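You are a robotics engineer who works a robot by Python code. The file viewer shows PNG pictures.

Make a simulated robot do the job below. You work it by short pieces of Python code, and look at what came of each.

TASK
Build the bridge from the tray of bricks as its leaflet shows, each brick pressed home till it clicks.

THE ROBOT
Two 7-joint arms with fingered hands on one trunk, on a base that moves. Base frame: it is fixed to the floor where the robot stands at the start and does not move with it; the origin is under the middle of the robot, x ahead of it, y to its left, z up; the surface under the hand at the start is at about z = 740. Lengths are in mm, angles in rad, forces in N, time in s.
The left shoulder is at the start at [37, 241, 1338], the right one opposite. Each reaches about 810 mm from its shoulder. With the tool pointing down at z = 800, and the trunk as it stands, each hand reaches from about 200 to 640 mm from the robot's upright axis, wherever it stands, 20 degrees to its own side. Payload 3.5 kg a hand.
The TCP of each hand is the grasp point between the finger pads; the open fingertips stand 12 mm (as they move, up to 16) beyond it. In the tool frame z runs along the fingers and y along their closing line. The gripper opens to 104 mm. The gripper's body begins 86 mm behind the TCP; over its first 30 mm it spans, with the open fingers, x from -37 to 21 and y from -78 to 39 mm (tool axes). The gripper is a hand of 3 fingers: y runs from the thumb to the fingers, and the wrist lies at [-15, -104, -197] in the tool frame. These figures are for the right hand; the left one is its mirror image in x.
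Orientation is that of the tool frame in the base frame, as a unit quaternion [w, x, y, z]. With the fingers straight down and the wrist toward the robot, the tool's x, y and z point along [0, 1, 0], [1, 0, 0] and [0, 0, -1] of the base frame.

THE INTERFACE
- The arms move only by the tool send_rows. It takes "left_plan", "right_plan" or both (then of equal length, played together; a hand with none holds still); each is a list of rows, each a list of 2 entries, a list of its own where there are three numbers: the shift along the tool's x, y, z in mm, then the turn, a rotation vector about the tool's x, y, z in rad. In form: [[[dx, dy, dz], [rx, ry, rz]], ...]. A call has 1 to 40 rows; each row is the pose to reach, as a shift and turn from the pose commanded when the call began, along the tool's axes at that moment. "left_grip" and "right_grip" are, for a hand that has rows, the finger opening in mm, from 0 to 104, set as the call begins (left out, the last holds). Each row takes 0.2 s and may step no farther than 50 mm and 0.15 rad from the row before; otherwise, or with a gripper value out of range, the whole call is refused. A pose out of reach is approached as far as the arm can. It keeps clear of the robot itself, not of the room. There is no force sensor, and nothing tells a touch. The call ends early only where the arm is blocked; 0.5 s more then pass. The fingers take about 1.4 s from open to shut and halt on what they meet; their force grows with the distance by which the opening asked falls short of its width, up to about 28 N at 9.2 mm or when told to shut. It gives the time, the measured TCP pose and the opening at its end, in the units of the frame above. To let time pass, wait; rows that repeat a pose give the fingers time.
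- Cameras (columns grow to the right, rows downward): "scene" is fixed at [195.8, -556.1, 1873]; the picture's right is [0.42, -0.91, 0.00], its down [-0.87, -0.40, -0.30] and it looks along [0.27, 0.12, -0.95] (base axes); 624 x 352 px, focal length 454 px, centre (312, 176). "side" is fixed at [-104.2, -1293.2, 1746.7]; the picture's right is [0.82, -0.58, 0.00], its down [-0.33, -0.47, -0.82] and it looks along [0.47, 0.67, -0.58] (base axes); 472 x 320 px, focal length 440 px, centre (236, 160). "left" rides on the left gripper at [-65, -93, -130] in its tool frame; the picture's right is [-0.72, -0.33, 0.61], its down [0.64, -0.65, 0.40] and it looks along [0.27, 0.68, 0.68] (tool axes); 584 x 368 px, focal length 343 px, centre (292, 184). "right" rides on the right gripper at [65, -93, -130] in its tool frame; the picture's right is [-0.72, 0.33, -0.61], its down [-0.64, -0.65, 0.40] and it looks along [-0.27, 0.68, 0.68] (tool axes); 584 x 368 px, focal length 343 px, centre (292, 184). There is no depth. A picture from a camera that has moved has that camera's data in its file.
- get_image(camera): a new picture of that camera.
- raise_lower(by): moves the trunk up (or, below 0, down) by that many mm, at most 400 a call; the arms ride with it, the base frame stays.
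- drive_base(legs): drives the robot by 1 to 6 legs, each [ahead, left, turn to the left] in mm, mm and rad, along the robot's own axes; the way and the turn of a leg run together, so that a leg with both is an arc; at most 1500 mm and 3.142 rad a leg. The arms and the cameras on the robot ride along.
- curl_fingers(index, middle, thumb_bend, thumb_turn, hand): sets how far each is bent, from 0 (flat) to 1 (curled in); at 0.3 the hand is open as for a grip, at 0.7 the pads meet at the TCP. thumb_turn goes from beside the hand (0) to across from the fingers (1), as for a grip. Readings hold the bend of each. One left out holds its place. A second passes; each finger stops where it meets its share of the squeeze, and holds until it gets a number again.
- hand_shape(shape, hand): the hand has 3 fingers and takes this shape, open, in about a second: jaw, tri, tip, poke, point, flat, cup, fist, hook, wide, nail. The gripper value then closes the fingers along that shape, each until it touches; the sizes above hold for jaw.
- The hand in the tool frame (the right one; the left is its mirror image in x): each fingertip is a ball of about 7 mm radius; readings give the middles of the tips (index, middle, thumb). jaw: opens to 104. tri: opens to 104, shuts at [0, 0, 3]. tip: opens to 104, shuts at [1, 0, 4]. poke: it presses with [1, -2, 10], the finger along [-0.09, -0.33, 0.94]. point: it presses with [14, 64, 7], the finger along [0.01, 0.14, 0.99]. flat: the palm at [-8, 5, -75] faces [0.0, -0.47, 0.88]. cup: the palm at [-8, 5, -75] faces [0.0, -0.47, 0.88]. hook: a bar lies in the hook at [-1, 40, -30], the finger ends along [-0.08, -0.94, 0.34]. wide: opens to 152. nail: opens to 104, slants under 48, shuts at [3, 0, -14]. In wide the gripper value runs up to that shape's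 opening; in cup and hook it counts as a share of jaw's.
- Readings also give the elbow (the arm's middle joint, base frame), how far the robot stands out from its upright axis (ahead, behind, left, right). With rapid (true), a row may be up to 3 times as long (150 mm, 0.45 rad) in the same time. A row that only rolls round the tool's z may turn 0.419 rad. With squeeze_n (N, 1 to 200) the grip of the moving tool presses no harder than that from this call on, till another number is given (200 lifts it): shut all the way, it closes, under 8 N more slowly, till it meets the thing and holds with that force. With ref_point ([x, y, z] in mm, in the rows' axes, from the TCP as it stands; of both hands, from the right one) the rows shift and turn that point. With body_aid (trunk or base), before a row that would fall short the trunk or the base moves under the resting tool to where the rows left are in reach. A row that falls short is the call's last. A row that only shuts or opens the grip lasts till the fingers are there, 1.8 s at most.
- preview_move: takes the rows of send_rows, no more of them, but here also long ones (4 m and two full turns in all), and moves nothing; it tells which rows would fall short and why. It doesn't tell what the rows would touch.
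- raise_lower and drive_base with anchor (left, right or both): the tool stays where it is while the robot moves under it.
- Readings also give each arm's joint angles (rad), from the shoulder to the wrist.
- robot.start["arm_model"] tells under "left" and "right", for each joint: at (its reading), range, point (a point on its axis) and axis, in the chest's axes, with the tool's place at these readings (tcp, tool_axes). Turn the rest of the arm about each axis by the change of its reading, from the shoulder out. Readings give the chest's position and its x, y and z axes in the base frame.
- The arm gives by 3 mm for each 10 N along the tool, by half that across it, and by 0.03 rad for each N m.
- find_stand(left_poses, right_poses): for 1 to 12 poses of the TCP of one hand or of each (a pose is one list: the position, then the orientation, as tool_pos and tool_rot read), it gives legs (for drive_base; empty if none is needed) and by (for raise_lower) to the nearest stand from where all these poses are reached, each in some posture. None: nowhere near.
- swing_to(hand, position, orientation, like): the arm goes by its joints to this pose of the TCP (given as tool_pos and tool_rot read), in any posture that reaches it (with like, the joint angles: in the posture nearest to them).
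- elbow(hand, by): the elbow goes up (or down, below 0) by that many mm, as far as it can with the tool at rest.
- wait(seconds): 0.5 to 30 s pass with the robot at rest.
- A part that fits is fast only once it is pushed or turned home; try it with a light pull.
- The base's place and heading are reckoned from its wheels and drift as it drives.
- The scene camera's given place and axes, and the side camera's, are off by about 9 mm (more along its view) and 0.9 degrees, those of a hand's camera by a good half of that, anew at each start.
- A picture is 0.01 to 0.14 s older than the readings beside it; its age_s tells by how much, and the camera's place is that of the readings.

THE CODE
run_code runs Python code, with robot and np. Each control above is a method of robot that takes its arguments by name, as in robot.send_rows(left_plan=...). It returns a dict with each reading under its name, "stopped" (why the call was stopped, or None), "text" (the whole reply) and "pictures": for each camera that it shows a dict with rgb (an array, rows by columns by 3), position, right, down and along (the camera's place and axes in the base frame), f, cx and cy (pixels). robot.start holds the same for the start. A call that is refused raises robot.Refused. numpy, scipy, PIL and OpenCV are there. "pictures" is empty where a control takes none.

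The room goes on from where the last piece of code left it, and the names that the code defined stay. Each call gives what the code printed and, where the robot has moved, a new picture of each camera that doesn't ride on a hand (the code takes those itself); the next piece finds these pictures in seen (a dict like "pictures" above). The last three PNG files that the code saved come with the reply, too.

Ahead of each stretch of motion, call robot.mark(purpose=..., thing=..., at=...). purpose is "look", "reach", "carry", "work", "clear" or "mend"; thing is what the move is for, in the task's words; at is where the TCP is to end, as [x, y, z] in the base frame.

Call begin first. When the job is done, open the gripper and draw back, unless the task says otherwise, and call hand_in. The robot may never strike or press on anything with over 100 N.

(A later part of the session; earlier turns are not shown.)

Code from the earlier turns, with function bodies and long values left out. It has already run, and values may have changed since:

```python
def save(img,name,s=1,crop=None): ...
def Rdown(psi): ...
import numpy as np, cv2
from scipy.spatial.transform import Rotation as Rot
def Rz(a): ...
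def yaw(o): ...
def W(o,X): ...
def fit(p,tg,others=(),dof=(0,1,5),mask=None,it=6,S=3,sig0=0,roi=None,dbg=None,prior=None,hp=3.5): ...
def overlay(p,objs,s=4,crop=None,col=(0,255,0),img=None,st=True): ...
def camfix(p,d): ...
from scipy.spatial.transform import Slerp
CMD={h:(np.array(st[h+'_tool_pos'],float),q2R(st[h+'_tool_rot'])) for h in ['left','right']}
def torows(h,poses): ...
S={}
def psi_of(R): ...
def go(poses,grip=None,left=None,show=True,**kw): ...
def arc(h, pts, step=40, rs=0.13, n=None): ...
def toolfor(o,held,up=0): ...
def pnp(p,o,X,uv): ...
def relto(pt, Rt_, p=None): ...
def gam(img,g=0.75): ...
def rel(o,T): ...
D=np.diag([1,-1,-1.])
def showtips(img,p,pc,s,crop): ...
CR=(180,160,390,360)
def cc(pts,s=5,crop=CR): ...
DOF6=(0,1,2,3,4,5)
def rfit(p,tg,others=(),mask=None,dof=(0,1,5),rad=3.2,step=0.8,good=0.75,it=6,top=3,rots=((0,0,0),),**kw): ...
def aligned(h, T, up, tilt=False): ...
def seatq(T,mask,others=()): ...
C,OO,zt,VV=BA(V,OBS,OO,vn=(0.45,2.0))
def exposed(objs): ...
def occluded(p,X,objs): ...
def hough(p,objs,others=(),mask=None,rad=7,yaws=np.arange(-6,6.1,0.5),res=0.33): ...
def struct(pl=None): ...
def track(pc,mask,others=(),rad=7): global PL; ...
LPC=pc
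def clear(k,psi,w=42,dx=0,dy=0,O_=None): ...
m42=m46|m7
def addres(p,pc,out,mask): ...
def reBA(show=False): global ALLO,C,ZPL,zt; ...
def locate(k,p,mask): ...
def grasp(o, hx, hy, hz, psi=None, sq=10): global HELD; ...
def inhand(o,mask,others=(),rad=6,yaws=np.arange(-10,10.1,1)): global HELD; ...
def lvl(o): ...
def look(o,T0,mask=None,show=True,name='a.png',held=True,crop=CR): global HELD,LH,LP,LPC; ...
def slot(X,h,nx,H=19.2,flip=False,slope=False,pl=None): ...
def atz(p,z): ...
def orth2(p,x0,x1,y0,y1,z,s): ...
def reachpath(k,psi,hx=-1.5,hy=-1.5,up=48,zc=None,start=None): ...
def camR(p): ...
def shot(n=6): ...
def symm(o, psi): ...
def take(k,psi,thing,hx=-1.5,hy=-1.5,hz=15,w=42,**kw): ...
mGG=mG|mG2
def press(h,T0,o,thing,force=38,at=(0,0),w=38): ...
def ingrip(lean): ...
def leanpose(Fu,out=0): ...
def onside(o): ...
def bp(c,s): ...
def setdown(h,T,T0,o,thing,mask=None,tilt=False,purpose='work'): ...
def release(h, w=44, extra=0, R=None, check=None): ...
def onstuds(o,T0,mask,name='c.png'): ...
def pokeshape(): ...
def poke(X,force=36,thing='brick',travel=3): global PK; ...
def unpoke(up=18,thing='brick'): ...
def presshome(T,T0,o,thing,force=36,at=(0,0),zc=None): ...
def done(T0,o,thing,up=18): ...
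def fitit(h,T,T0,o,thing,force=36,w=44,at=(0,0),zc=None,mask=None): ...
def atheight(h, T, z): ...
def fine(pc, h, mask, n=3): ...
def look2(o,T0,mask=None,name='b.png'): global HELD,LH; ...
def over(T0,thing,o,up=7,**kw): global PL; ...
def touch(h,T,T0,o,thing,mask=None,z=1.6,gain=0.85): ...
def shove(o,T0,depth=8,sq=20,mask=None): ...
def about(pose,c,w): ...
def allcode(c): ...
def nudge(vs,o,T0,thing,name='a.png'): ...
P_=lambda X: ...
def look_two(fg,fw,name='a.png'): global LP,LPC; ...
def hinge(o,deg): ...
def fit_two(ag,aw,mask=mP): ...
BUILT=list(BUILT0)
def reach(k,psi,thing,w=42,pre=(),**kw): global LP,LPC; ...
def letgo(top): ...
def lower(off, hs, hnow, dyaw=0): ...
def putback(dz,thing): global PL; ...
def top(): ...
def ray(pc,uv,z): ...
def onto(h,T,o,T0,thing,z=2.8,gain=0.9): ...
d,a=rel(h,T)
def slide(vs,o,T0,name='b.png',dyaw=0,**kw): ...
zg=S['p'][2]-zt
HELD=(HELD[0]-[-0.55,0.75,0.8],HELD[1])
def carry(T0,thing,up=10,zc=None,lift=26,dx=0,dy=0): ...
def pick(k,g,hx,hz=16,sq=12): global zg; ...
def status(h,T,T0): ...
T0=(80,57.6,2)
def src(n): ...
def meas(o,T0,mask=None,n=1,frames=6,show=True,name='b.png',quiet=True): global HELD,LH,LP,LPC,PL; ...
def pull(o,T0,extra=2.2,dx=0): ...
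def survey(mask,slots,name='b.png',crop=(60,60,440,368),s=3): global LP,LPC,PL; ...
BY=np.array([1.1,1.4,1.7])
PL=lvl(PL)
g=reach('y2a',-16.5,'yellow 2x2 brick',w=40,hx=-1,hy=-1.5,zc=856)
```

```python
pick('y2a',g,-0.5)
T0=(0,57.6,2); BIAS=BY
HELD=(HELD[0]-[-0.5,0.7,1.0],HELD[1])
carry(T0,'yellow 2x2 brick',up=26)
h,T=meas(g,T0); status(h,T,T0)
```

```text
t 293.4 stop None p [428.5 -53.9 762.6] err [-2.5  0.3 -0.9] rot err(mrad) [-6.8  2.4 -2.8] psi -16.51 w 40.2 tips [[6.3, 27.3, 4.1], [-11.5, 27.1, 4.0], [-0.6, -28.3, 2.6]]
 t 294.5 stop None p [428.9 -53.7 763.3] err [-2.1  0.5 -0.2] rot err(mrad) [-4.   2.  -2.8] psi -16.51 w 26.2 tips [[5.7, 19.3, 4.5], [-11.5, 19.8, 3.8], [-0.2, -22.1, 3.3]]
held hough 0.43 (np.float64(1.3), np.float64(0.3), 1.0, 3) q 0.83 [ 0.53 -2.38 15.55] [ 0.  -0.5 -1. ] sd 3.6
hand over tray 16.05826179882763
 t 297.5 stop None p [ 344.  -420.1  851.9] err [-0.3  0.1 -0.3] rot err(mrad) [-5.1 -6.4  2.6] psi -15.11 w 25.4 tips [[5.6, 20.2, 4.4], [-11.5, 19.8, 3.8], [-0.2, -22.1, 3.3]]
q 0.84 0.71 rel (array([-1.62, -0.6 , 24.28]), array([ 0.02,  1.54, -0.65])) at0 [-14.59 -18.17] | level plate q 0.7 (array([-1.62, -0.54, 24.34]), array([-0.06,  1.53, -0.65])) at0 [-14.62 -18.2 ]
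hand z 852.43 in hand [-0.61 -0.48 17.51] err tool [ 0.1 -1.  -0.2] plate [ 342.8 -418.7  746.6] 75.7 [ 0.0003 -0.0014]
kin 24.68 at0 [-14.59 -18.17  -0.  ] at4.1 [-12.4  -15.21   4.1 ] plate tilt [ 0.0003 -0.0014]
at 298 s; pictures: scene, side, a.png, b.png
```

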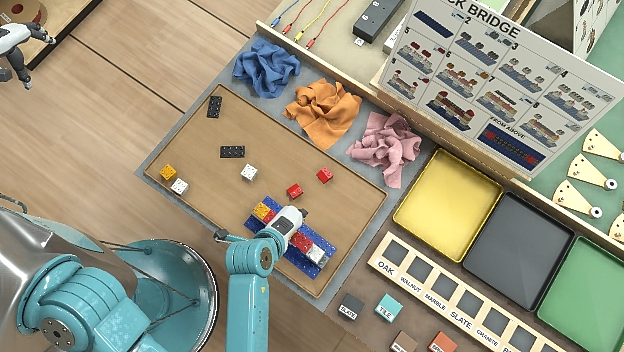

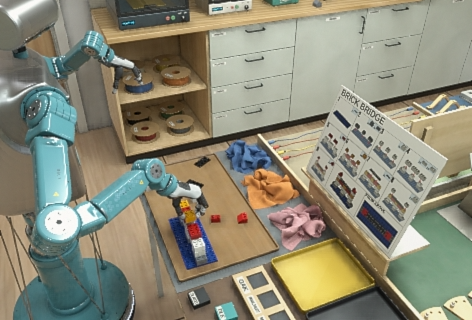

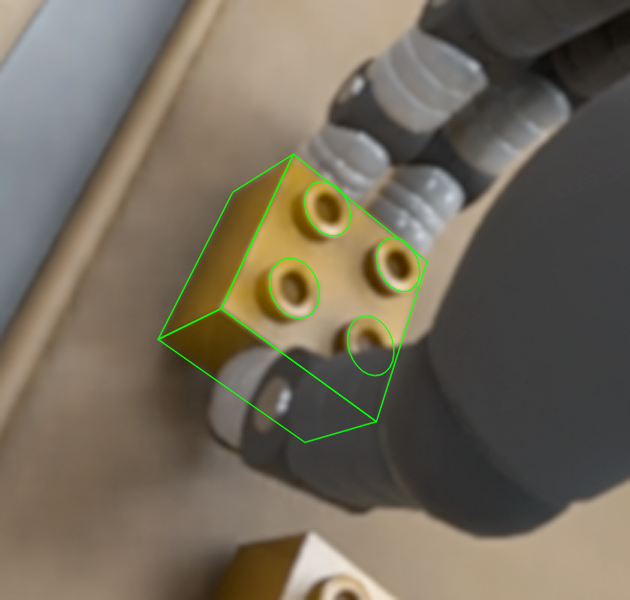

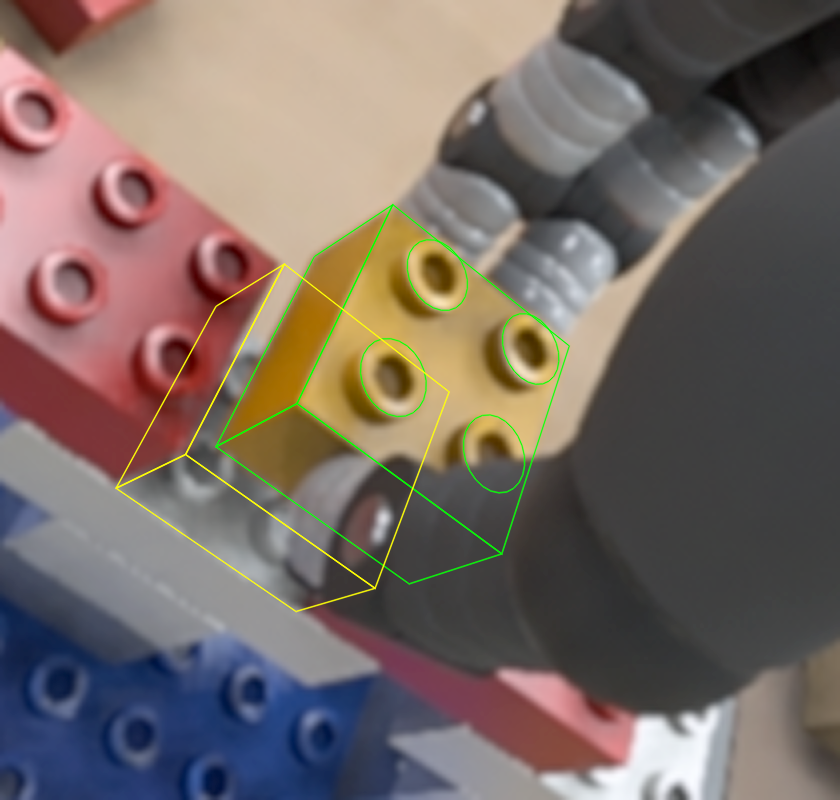

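```python
def steer(way,now,ang,hc=None):
    # way: (X,Y,z,roll about Y,pitch about X) of the held brick's bottom centre over its seat; now, ang: its present offset and turn
    p0,R0=CMD['right']; Rp=Rz(yaw(PL)); hc=HELD[0] if hc is None else hc; c0=p0+R0@hc; rows=[]
    for X,Y,z,ro,pi in way:
        dR=Rp@Rot.from_rotvec(np.radians([pi-ang[0],ro-ang[1],-ang[2]])).as_matrix()@Rp.T; R=dR@R0
        rows.append((c0+Rp@(np.array([X,Y,z])-now)-R@hc,R))
    return rows
robot.mark(purpose='work',thing='yellow 2x2 brick',at=(S['p']-[0,0,25.8]).tolist())
now=np.array([-0.5,0.8,25.8]); ang=np.array([0,0.8,-0.85])
go(steer([(-1.1,0.2,22.3,2.6,0),(-1.2,0,19.8,4,0),(-1.0,0,18.2,4,0),(0.9,0,17.7,4,0),(0.9,0,15.8,2.6,0),(0.6,0,12.5,0.8,0),(0.3,0,9,0.3,0),(0.2,0,7,0.3,0)],now,ang))
h,T=meas(g,T0); status(h,T,T0)
```

```text
t 299.4 stop None p [ 344.9 -419.   833. ] err [-0.3  0.9 -0.4] rot err(mrad) [-6.  -1.1  0.6] psi -14.38 w 25.4 tips [[5.6, 20.2, 4.4], [-11.5, 19.8, 3.8], [-0.2, -22.1, 3.3]]
q 0.84 0.74 rel (array([-0.48, -0.31,  6.05]), array([ 0.96,  0.96, -0.13])) at0 [-3.58 -4.66] | level plate q 0.74 (array([-0.47, -0.28,  6.07]), array([ 0.92,  0.99, -0.16])) at0 [-3.59 -4.65]
hand z 833.91 in hand [ 0.03 -1.6  16.35] err tool [ 0.4 -0.6 -0.5] plate [ 343.1 -418.4  747.5] 75.74 [-0.0006 -0.0007]
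kin 6.16 at0 [-3.58 -4.66  0.  ] at4.1 [-1.48 -1.71  4.1 ] plate tilt [-0.0006 -0.0007]
at 299 s; pictures: scene, side, b.png
```

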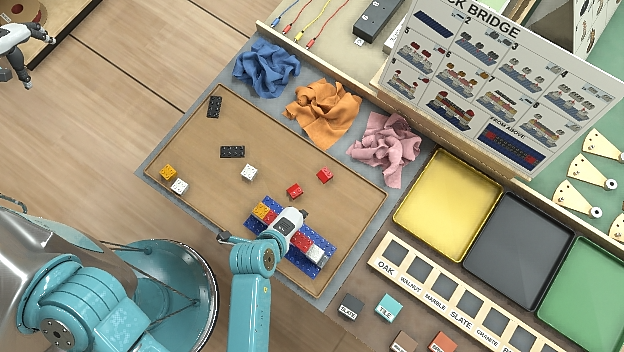

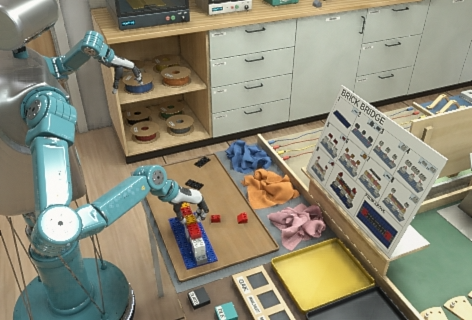

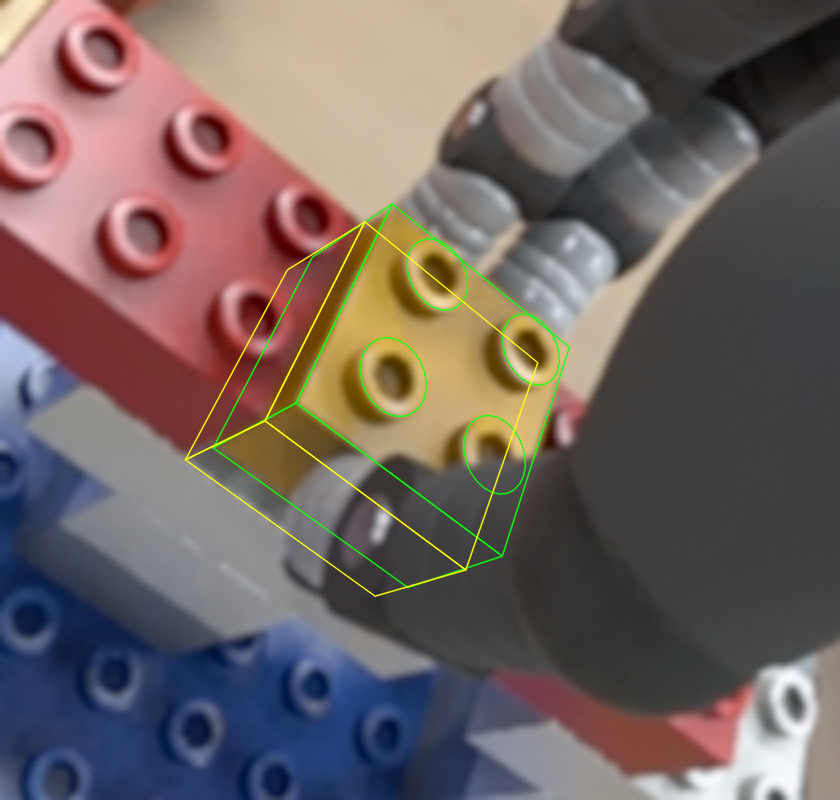

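```python
h,T=slide([(0,-0.3,-1.5),(0,-0.35,-3.0),(0,-0.3,-4.8),(0,-0.1,-8)],g,T0,squeeze_n=14)
```

```text
t 300.4 stop None p [ 344.7 -419.9  828.5] err [-0.6  0.   3.1] rot err(mrad) [-5.2 -5.5  0.6] psi -14.38 w 25.5 tips [[6.4, 19.1, 4.5], [-11.7, 19.4, 3.7], [-0.2, -22.1, 3.3]]
q 0.86 0.75 rel (array([-1.27, -1.24,  1.59]), array([ 0.19,  1.56, -0.  ])) at0 [-2.1  -2.39] | level plate q 0.75 (array([-1.28, -1.25,  1.59]), array([0.21, 1.51, 0.04])) at0 [-2.1 -2.4]
hand z 829.46 in hand [-1.04 -0.89 16.73] err tool [ 0.9 -2.4 -4. ] plate [ 341.3 -417.6  747.1] 75.79 [0.0009 0.0005]
hand step [ 0.52  1.72 -4.45] plate step [ 0.35  1.97 -0.38] brick on plate [-0.79 -0.93 -4.46] at 3.65: [-0.2   0.26  3.65] at 0: [-2.1  -2.39  0.  ] was [-3.58 -4.66  0.  ]
at 301 s; pictures: scene, side, b.png
```

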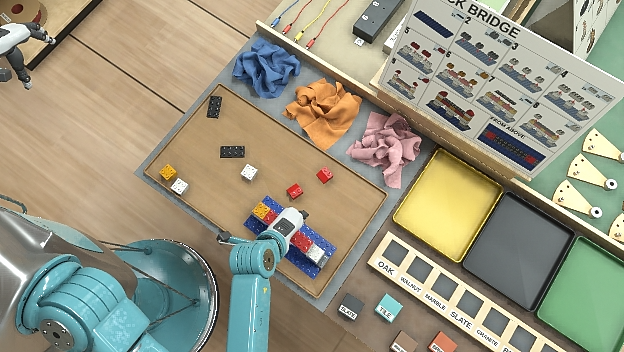

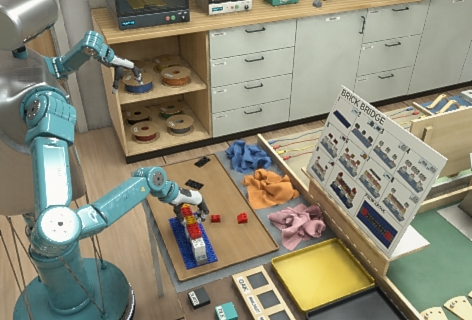

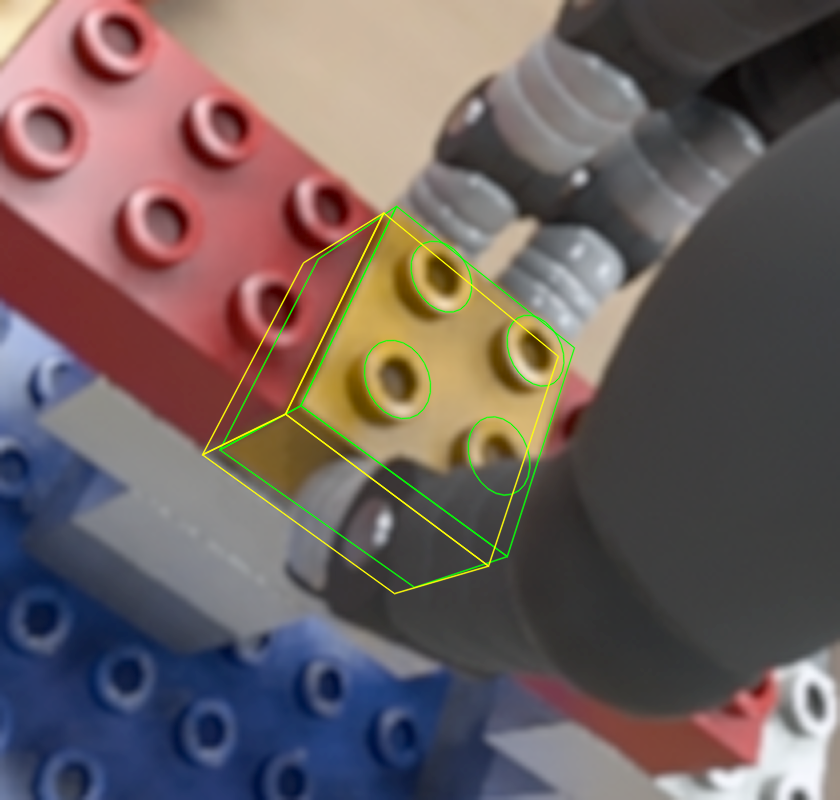

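```python
h,T=slide([(0,0,-1.5),(0,0.2,-4.5),(0,0.3,-8),(0,0.4,-11.5)],g,T0,squeeze_n=27)
```

```text
t 302.8 stop None p [ 345.3 -420.1  824.9] err [ 0.4 -0.3 11. ] rot err(mrad) [-7.1 -9.5  0.5] psi -14.38 w 24.4 tips [[6.7, 17.8, 4.3], [-10.7, 19.6, 2.9], [0.2, -21.4, 2.8]]
q 0.87 0.74 rel (array([-0.34, -0.57, -0.49]), array([-0.28,  0.29,  0.51])) at0 [-0.08 -0.2 ] | level plate q 0.74 (array([-0.36, -0.55, -0.47]), array([-0.33,  0.21,  0.55])) at0 [-0.11 -0.2 ]
hand z 825.72 in hand [ 0.   -1.72 14.46] err tool [  1.   -0.1 -11.8] plate [ 343.1 -417.8  747.7] 75.8 [ 0.0014 -0.001 ]
hand step [ 0.08 -1.75 -3.74] plate step [ 0.23 -1.8   0.61] brick on plate [ 0.93  0.67 -2.08] at 3.65: [1.84 2.52 3.65] at 0: [-0.08 -0.2  -0.  ] was [-2.1  -2.39  0.  ]
at 303 s; pictures: scene, side, b.png
```

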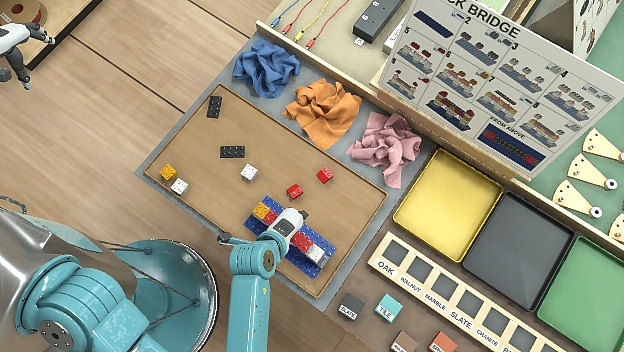

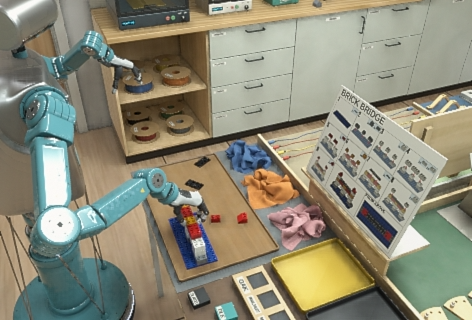

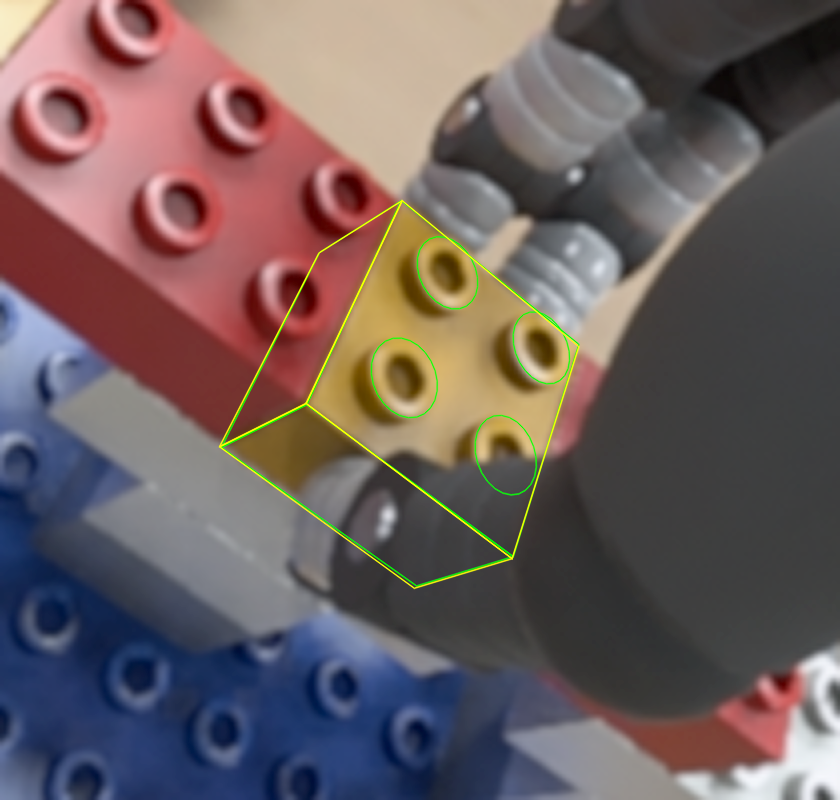

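```python
h,T,lf=pull(g,T0,dx=0.3)
d=rel(atheight(h,T,0),T)[0]; assert np.abs(d).max()<0.8 and lf>0.8
putback(min(lf,3),'yellow 2x2 brick'); BUILT.append(T0)
OO['y2b']=symm(OO['y2b'],-20)
g=reach('y2b',-20,'yellow 2x2 brick',w=40,hx=-1,hy=-1.5,pre=letgo(top()))
print(g['t']-OO['y2b']['t']); OO['y2b']=g; print(clear('y2b',-20,39))
save(gam(overlay(LPC,[g,OO['w2e']],2)),'c.png')
```

```text
t 303.9 stop None p [ 344.8 -419.9  829. ] err [-0.8 -0.2 -0.7] rot err(mrad) [-4.4  0.2  0.6] psi -14.38 w 24.9 tips [[6.2, 19.4, 4.7], [-11.0, 20.2, 4.1], [0.2, -22.3, 2.5]]
q 0.86 0.4 rel (array([-0.81, -2.14, -1.24]), array([0.86, 0.51, 0.23])) at0 [-0.17 -1.28] | level plate q 0.64 (array([-0.81, -1.72, -2.02]), array([0.21, 0.9 , 0.49])) at0 [ 0.25 -0.28]
hand z 829.63 in hand [-0.53 -0.9  16.8 ] err tool [-0.7 -1.8  0.1] plate [ 341.5 -419.4  750. ] 76.89 [-0.0067 -0.0113]
hand step [-1.36  0.86  3.91] plate step [-1.95  1.15  2.3 ] brick on plate [-0.47 -1.57 -0.75] at 3.65: [1.71 1.24 3.65] at 0: [-0.17 -1.28  0.  ] was [-0.08 -0.2  -0.  ]
plate lifted here 2.3 [-0.007 -0.011  1.   ]
Traceback (most recent call last):
  File "code172", line 2, in <module>
    d=rel(atheight(h,T,0),T)[0]; assert np.abs(d).max()<0.8 and lf>0.8
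                                        ^^^^^^^^^^^^^^^^^^^^^^^^^^^^^^
AssertionError
at 304 s; pictures: scene, side, b.png
```

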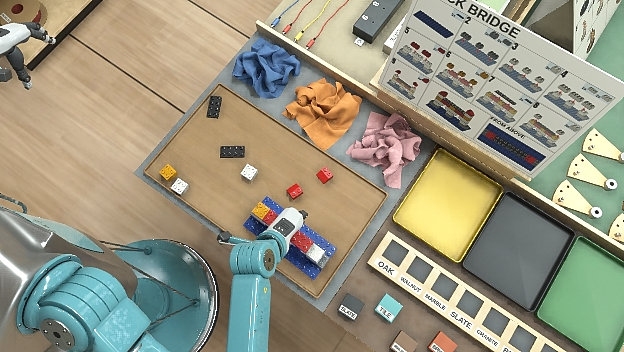

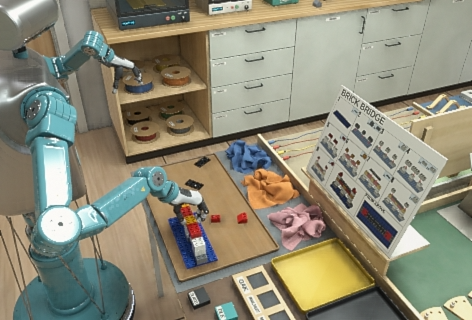

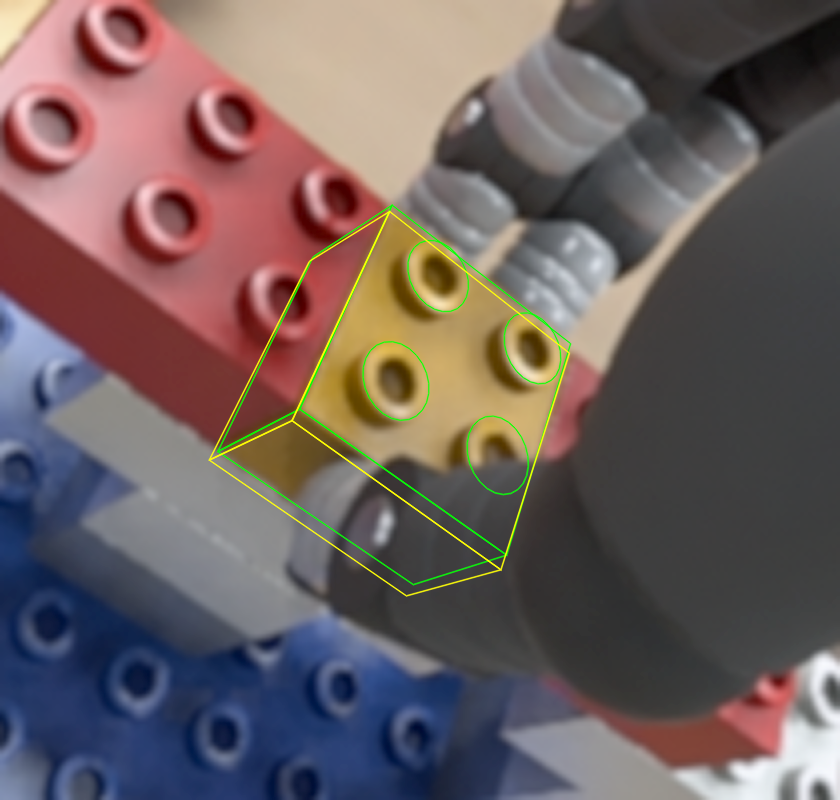

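```python
def replate(h,mask=mGG):
    global PL
    for i in range(4):
        r=fit(LPC,struct(),[h],mask=mask,dof=DOF6,it=7,prior=[3,3,1.5,0.12,0.12,1] if i else None,sig0=1.5 if i==0 else 0); PL=r['o']
        if i and r['last']<0.05: break
    T=slot(*T0); print('replate q',round(r['q'],2),PL['t'].round(1),round(yaw(PL),2),PL['R'][2,:2].round(4),rel(h,T),'at0',rel(atheight(h,T,0),T)[0]); return T
T=replate(h); lf=W(PL,[T0[0],0,0])[2]-zt
d=rel(atheight(h,T,0),T)[0]; assert np.abs(d).max()<0.8 and lf>0.8
putback(min(lf,3),'yellow 2x2 brick'); BUILT.append(T0)
OO['y2b']=symm(OO['y2b'],-20)
g=reach('y2b',-20,'yellow 2x2 brick',w=40,hx=-1,hy=-1.5,pre=letgo(top()))
print(g['t']-OO['y2b']['t']); OO['y2b']=g; print(clear('y2b',-20,39))
save(gam(overlay(LPC,[g,OO['w2e']],2)),'c.png')
```

```text
replate q 0.74 [ 340.5 -419.3  750.1] 76.41 [-0.0082  0.0165] (array([-0.8 , -1.33, -1.22]), array([-0.74,  0.43,  0.7 ])) at0 [-0.17 -0.43  0.  ]
 t 304.8 stop None p [ 344.9 -419.8  825.7] err [-0.7 -0.1 -1.6] rot err(mrad) [-4.8 -2.7  0.6] psi -14.38 w 25.2 tips [[6.6, 19.0, 4.3], [-11.0, 20.2, 4.1], [0.2, -22.3, 2.5]]
right hand would fall short: row 7, 8, 9, 10, 11, 12 (row 7: joint 4 at its end (1 is at the shoulder); short by 12.0 mm and 0.0 rad; another posture of the arm reaches the last pose; with body_aid the robot looks for a place from which the rows are in reach)
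right fingertips at the last pose, as now bent (base frame): [[388.0, -63.0, 757.0], [383.0, -81.0, 757.0], [347.0, -56.0, 758.0]]
Traceback (most recent call last):
  File "code173", line 11, in <module>
    g=reach('y2b',-20,'yellow 2x2 brick',w=40,hx=-1,hy=-1.5,pre=letgo(top()))
  File "code120", line 10, in reach
    if not pv.startswith('every row'): print(pv); raise Exception('reach')
                                                  ^^^^^^^^^^^^^^^^^^^^^^^^
Exception: reach
at 305 s; pictures: scene, side
```

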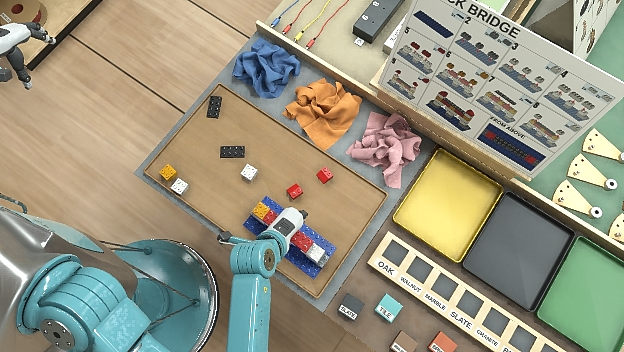

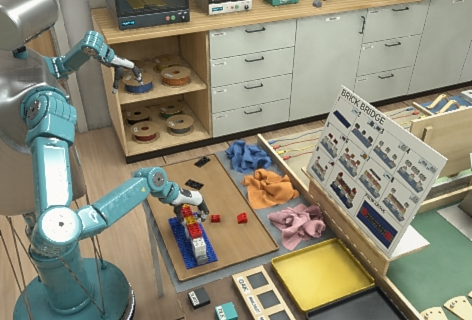

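```python
def reachpath(k,psi,hx=-1.5,hy=-1.5,up=48,zc=None,start=None,bow=0):
    Rg=Rdown(psi); tgt=np.r_[OO[k]['t'][:2],zt]-Rg@[hx,hy,up]; p0_,R0_=start or CMD['right']; sl=Slerp([0,1],Rot.from_matrix([R0_,Rg]))
    dv=tgt-p0_; dv[2]=0; mid=p0_+dv*0.5+[bow,0,0]; u0=(mid-p0_)*[1,1,0]; u0/=np.linalg.norm(u0); u1=(tgt-mid)*[1,1,0]; u1/=np.linalg.norm(u1); zc=zc or max(p0_[2]+8,tgt[2]+22)
    w=[(np.r_[(p0_+u0*14)[:2],max(p0_[2]+4,zc-8)],sl(0.06).as_matrix()),(np.r_[mid[:2],zc],sl(0.55).as_matrix()),(tgt-u1*10+[0,0,9],sl(0.97).as_matrix()),(tgt,Rg)]
    return arc('right',w),tgt,Rg
def tryreach(k,psi,pre,**kw):
    sv=CMD['right']; CMD['right']=pre[-1] if pre else sv
    try: path,tgt,Rg=reachpath(k,psi,**kw)
    finally: CMD['right']=sv
    return robot.preview_move(right_plan=torows('right',list(pre)+path+[(atz(tgt,zt+14),Rg)]))['text']
for bow in (30,50,70,90):
    pv=tryreach('y2b',-20,letgo(top()),hx=-1,hy=-1.5,bow=bow,zc=856); print(bow,pv[:160])
    if pv.startswith('every row'): break
g=reach('y2b',-20,'yellow 2x2 brick',w=40,hx=-1,hy=-1.5,pre=letgo(top()),bow=bow+10,zc=856)
print(g['t']-OO['y2b']['t']); OO['y2b']=g; print(clear('y2b',-20,39))
save(gam(overlay(LPC,[g,OO['w2e']],2)),'c.png')
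```

```text
30 every row is in reach
right fingertips at the last pose, as now bent (base frame): [[388.0, -63.0, 757.0], [383.0, -81.0, 757.0], [347.0, -56.0, 758.0]]
 t 309.1 stop None p [367.3 -61.9 793.6] err [-2.   2.1 -2.1] rot err(mrad) [-8.8 -1.3  3.7] psi -19.79 w 39.3 tips [[6.2, 26.6, 4.1], [-11.3, 26.5, 4.1], [0.5, -27.7, 2.7]]
y2b hough 0.5 (np.float64(0.7), np.float64(2.3), 0.0, 3) q 0.78 [368.9 -63.1 745.8] 70.1
y2b hough 0.51 (np.float64(0.7), np.float64(2.3), 0.0, 3) q 0.77 [368.8 -62.9 746.1] 70.0
y2b hough 0.51 (np.float64(0.7), np.float64(2.3), 0.0, 3) q 0.78 [368.9 -63.1 745.8] 70.1
[ 1.37939563  1.32964703 -1.853996  ]
{}
at 309 s; pictures: scene, side, c.png
```

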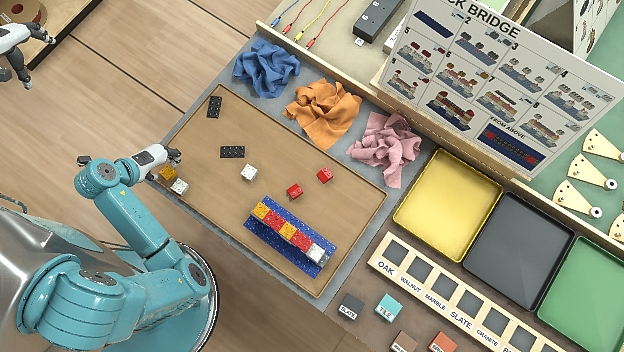

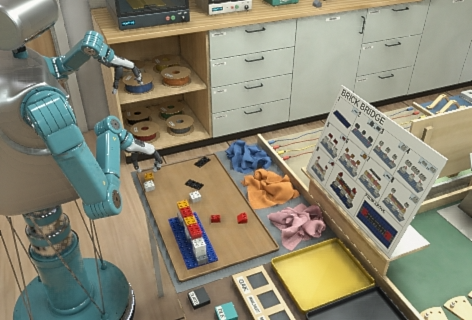

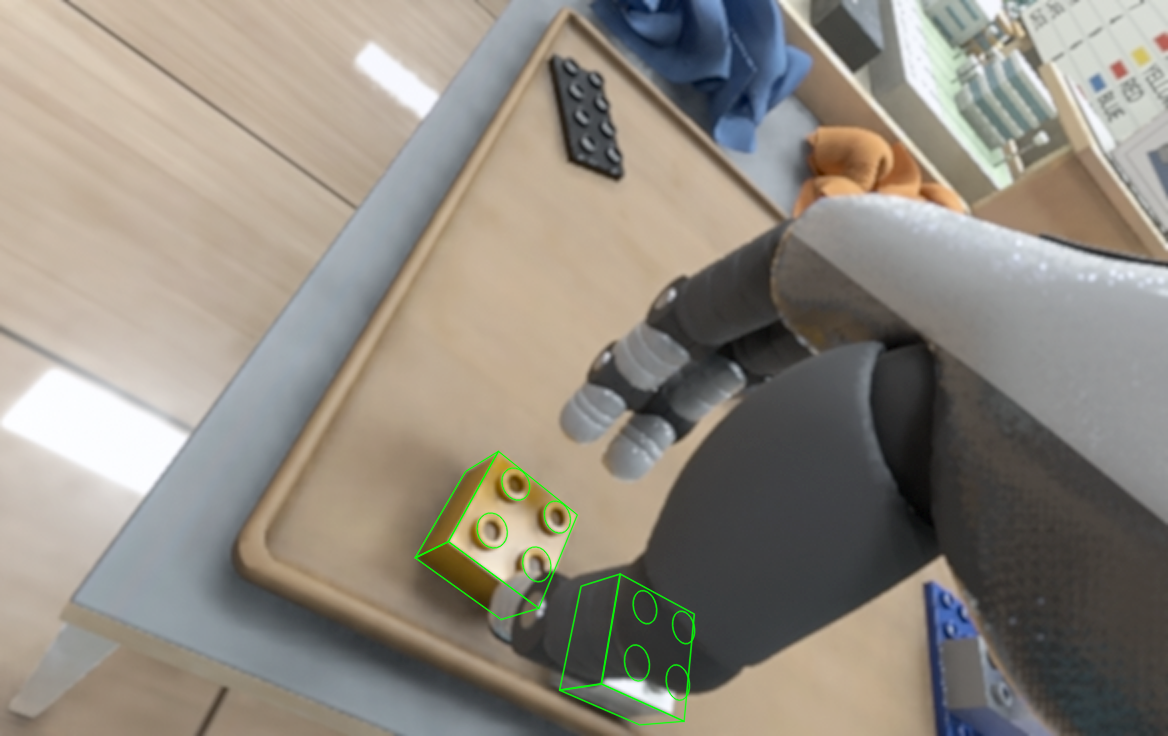

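```python
ds=[(g['R'].T@(ray(LPC,np.array(uv)/2,g['t'][2]+8)-g['t'])).round(1) for uv in [(350,613),(450,660)]]; print(ds)
hz=16 if min(abs(d[1]) for d in ds)>39 else 18.5
def carry(T0,thing,up=10,zc=None,lift=26,dx=0,dy=0,bows=(0,40,60,80,100),dry=False):
    T=lvl(slot(*T0)); T['t']=T['t']+Rz(yaw(PL))@[dx,dy,0]; a=np.degrees(Rot.from_matrix(HELD[1]@D).as_rotvec())
    hd=(HELD[0],Rot.from_rotvec([0,0,np.radians(a[2])]).as_matrix()@D) if abs(a[2])<90 else HELD
    pt,Rt_=toolfor(T,hd,up); Rt_=Rdown(psi_of(Rt_)); p0_,R0_=CMD['right']
    zc=zc or max(pt[2]+12,p0_[2]+lift+10,top()+HELD[0][2]+9); sl=Slerp([0,1],Rot.from_matrix([R0_,Rt_])); dv=pt-p0_; dv[2]=0
    for bow in bows:
        mid=p0_+dv*0.45+[bow,0,0]; u0=(mid-p0_)*[1,1,0]; u0/=np.linalg.norm(u0); u1=(pt-mid)*[1,1,0]; u1/=np.linalg.norm(u1)
        w=[(p0_+u0*2+[0,0,lift],sl(0.02).as_matrix()),(np.r_[mid[:2],zc],sl(0.55).as_matrix()),(np.r_[(pt-u1*3)[:2],zc-3],sl(0.99).as_matrix()),(atz(pt,(pt[2]+zc-3)/2),Rt_),(pt,Rt_)]
        path=arc('right',w); pv=robot.preview_move(right_plan=torows('right',path))['text']
        if pv.startswith('every row'): break
    else: print(pv); raise Exception('reach')
    print('bow',bow,'zc',zc,'rows',len(path))
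    if dry: return path
    robot.mark(purpose='carry',thing=thing,at=(pt-[0,0,up]-Rz(yaw(PL))@[dx,dy,0]).tolist())
    go(path)
def pick(k,g,hx,hz=16,sq=12):
    global zg
    grasp(g,hx,-1,hz,sq=sq)
    p,pc,h=inhand(g,mGG); save(gam(overlay(pc,[h],3,CR)),'a.png'); zg=S['p'][2]-zt; print('hand over tray',zg)
    assert 11<S['right_grip_width']<31 and abs(HELD[0][2]-hz)<2.8
    OO.pop(k)
pick('y2b',g,-0.5,hz=hz)
T0=(-80,57.6,2)
carry(T0,'yellow 2x2 brick',up=7.5,dx=-3.5,bows=(50,70,90,110))
h,T=meas(g,T0); status(h,T,T0)
```

```text
[array([25.3, 40.1,  8. ]), array([-3.6, 36.1,  8. ])]
 t 310.2 stop None p [372.1 -63.1 765.8] err [-0.5  1.3 -0.3] rot err(mrad) [-2.8  0.5  7.3] psi -19.7 w 39.3 tips [[6.2, 26.6, 4.1], [-11.3, 26.5, 4.1], [0.5, -27.7, 2.7]]
 t 311.6 stop None p [372.2 -63.4 765.8] err [-0.4  1.  -0.3] rot err(mrad) [-4.4 -0.7  5.7] psi -19.79 w 26.8 tips [[6.7, 20.1, 4.4], [-11.2, 19.8, 3.7], [0.0, -21.0, 3.2]]
held hough 0.45 (np.float64(2.3), np.float64(0.0), -2.0, 3) q 0.84 [-0.14 -0.32 20.02] [ 0.4 -0.3  1.2] sd 4.1
hand over tray 18.510210506084377
bow 50 zc 864.106057758349 rows 14
 t 314.9 stop None p [ 320.7 -500.3  840.1] err [-0.6  0.1  0.9] rot err(mrad) [-2.8  0.3 -4.3] psi -12.59 w 26.7 tips [[6.7, 20.1, 4.4], [-11.2, 19.8, 3.7], [0.0, -21.0, 3.2]]
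q 0.86 0.73 rel (array([-4.37,  4.46,  8.54]), array([ 0.38,  0.75, -0.56])) at0 [-8.62 -1.67] | level plate q 0.73 (array([-4.36,  4.28,  8.32]), array([ 0.53,  0.67, -0.47])) at0 [-8.47 -1.66]
hand z 840.35 in hand [ 0.08 -0.97 19.72] err tool [ 1.9 -2.4 -1.1] plate [ 342.1 -416.6  748.2] 76.64 [0.0015 0.0027]
kin 10.15 at0 [-8.62 -1.67 -0.  ] at4.1 [-6.58  1.27  4.1 ] plate tilt [0.0015 0.0027]
at 315 s; pictures: scene, side, a.png, b.png
```

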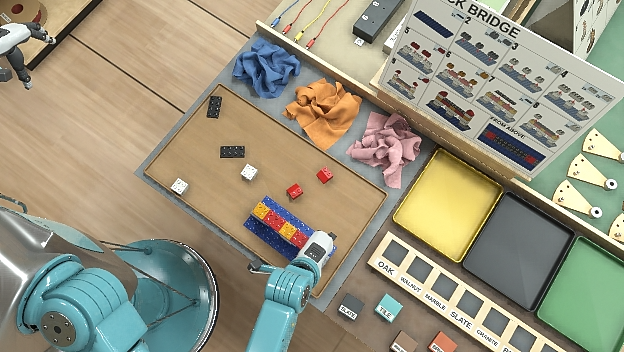

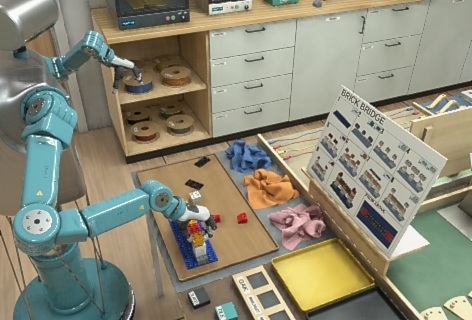

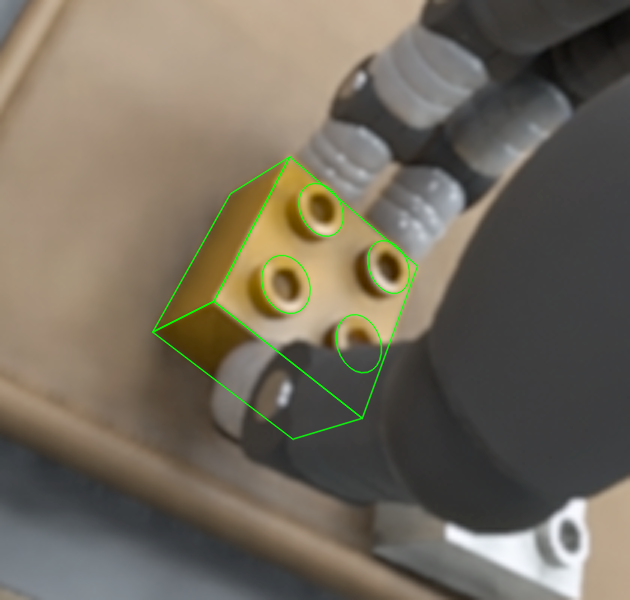

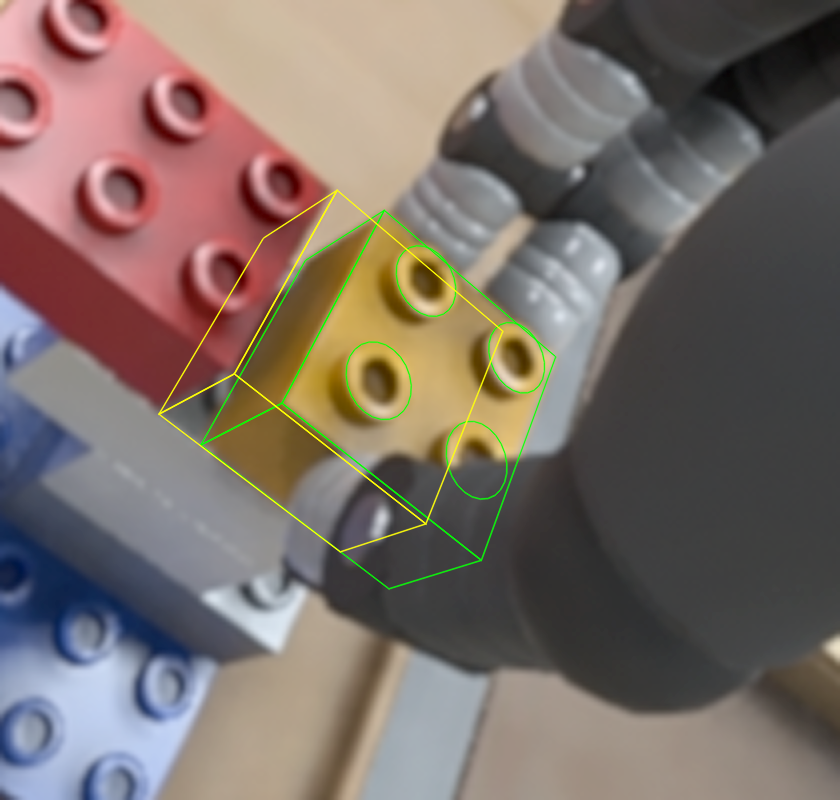

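```python
robot.mark(purpose='work',thing='yellow 2x2 brick',at=(S['p']-Rz(yaw(PL))@[-3.7,5.4,9.6]).tolist())
now=np.array([-3.7,5.4,9.6]); ang=np.array([0,0,-0.8])
go(steer([(-2.0,2.2,8,0,0),(-0.5,0.5,6.2,0,0),(0.3,0.3,4.8,0,0),(0.4,0.3,3.3,0,0)],now,ang))
h,T=meas(g,T0); status(h,T,T0)
```

```text
t 316.0 stop None p [ 326.7 -497.1  834.3] err [-0.5  0.5  1.4] rot err(mrad) [-4.1  1.8 -1.1] psi -11.61 w 26.6 tips [[6.7, 20.1, 4.4], [-11.2, 19.8, 3.7], [0.0, -21.0, 3.2]]
q 0.85 0.73 rel (array([-0.98, -0.72,  2.75]), array([0.37, 1.17, 0.59])) at0 [-2.33 -2.72] | level plate q 0.73 (array([-0.97, -0.77,  2.67]), array([0.54, 1.19, 0.59])) at0 [-2.28 -2.7 ]
hand z 833.3 in hand [-0.49 -0.88 19.87] err tool [-0.4 -2.5 -0.4] plate [ 341.4 -418.9  746.6] 76.7 [-0.0004  0.0028]
kin 3.1 at0 [-2.33 -2.72 -0.  ] at4.1 [-0.32  0.26  4.1 ] plate tilt [-0.0004  0.0028]
at 316 s; pictures: scene, side, b.png
```

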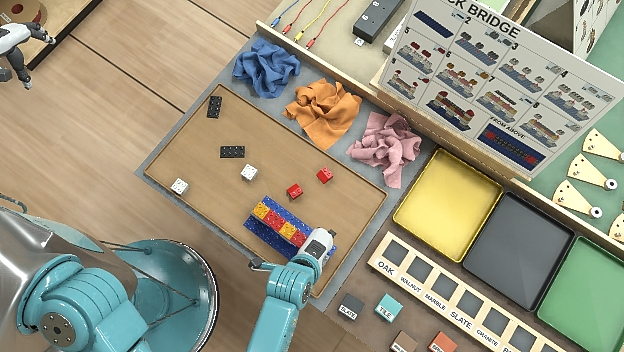

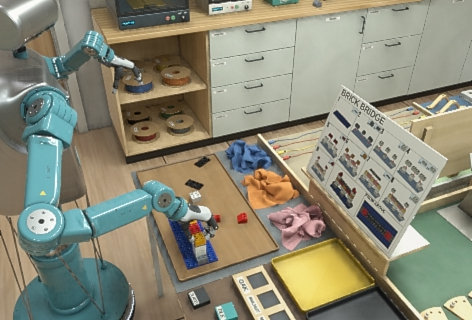

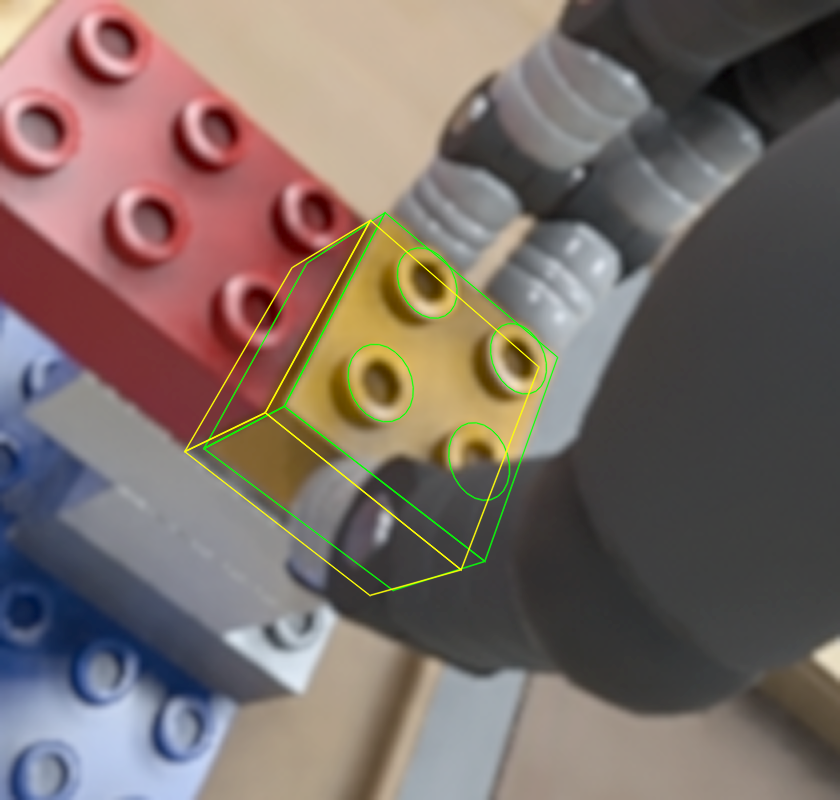

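```python
def start(corr,o,T0,depth=5,**kw):
    c=np.array(corr,float)
    return slide([(c[0],c[1],-0.4),(c[0],c[1]+0.05,-depth*0.5),(c[0],c[1]+0.2,-depth)],o,T0,name='a.png',squeeze_n=14,**kw)
def entered(h,T):
    q=rel(atheight(h,T,0),T)[0]; return q[1]>-2.75 and q[0]>-2.25 and abs(q[0]*1.4-q[1])<1.0
def home(o,T0,force=38,dx=0):
    e=S['p'][2]-CMD['right'][0][2]; z=force*0.3+4-e
    return slide([(dx*0.15,0,-1.5),(dx*0.4,0.2,-z*0.4),(dx*0.7,0.3,-z*0.7),(dx,0.4,-z)],o,T0,squeeze_n=27)
h,T=start((0.2,-0.45),g,T0)
if entered(h,T): h,T=home(g,T0)
```

```text
t 316.9 stop None p [ 326.5 -497.4  832.4] err [-1.   0.   4.5] rot err(mrad) [-5.9 -2.2 -1.1] psi -11.61 w 26.0 tips [[6.4, 19.0, 3.6], [-10.9, 18.5, 4.1], [-0.3, -22.3, 2.6]]
q 0.86 0.73 rel (array([-1.43, -1.56,  1.14]), array([0.36, 2.31, 0.19])) at0 [-1.99 -2.39] | level plate q 0.73 (array([-1.41, -1.68,  0.93]), array([0.48, 2.22, 0.26])) at0 [-1.87 -2.35]
hand z 833.18 in hand [-1.31 -0.84 20.16] err tool [ 0.1 -0.4 -5.3] plate [ 343.2 -418.7  748. ] 76.68 [0.0016 0.0022]
hand step [ 0.87 -2.33 -0.11] plate step [ 0.63 -1.7   1.37] brick on plate [-0.45 -0.84 -1.61] at 3.65: [-0.18  0.27  3.65] at 0: [-1.99 -2.39  0.  ] was [-2.33 -2.72 -0.  ]
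 t 317.9 stop None p [ 326.6 -496.6  827.8] err [-0.5  0.7 10. ] rot err(mrad) [-9.3 -7.6  1.7] psi -11.44 w 23.5 tips [[4.5, 17.8, 3.5], [-10.6, 18.1, 4.1], [-0.3, -22.3, 2.6]]
q 0.89 0.73 rel (array([-0.31, -0.58, -0.68]), array([-0.28,  0.08,  0.  ])) at0 [ 0.04 -0.07] | level plate q 0.72 (array([-0.28, -0.67, -0.81]), array([-0.08,  0.09,  0.03])) at0 [ 0.13 -0.07]
hand z 827.79 in hand [-0.18 -2.09 17.78] err tool [  0.3   1.1 -10. ] plate [ 343.7 -418.7  746.7] 76.8 [-0.0001  0.0035]
hand step [ 0.29 -0.92 -5.39] plate step [ 0.1  -0.49 -1.35] brick on plate [ 1.12  0.98 -1.82] at 3.65: [1.89 2.65 3.65] at 0: [ 0.04 -0.07  0.  ] was [-1.99 -2.39  0.  ]
at 318 s; pictures: scene, side, a.png, b.png
```

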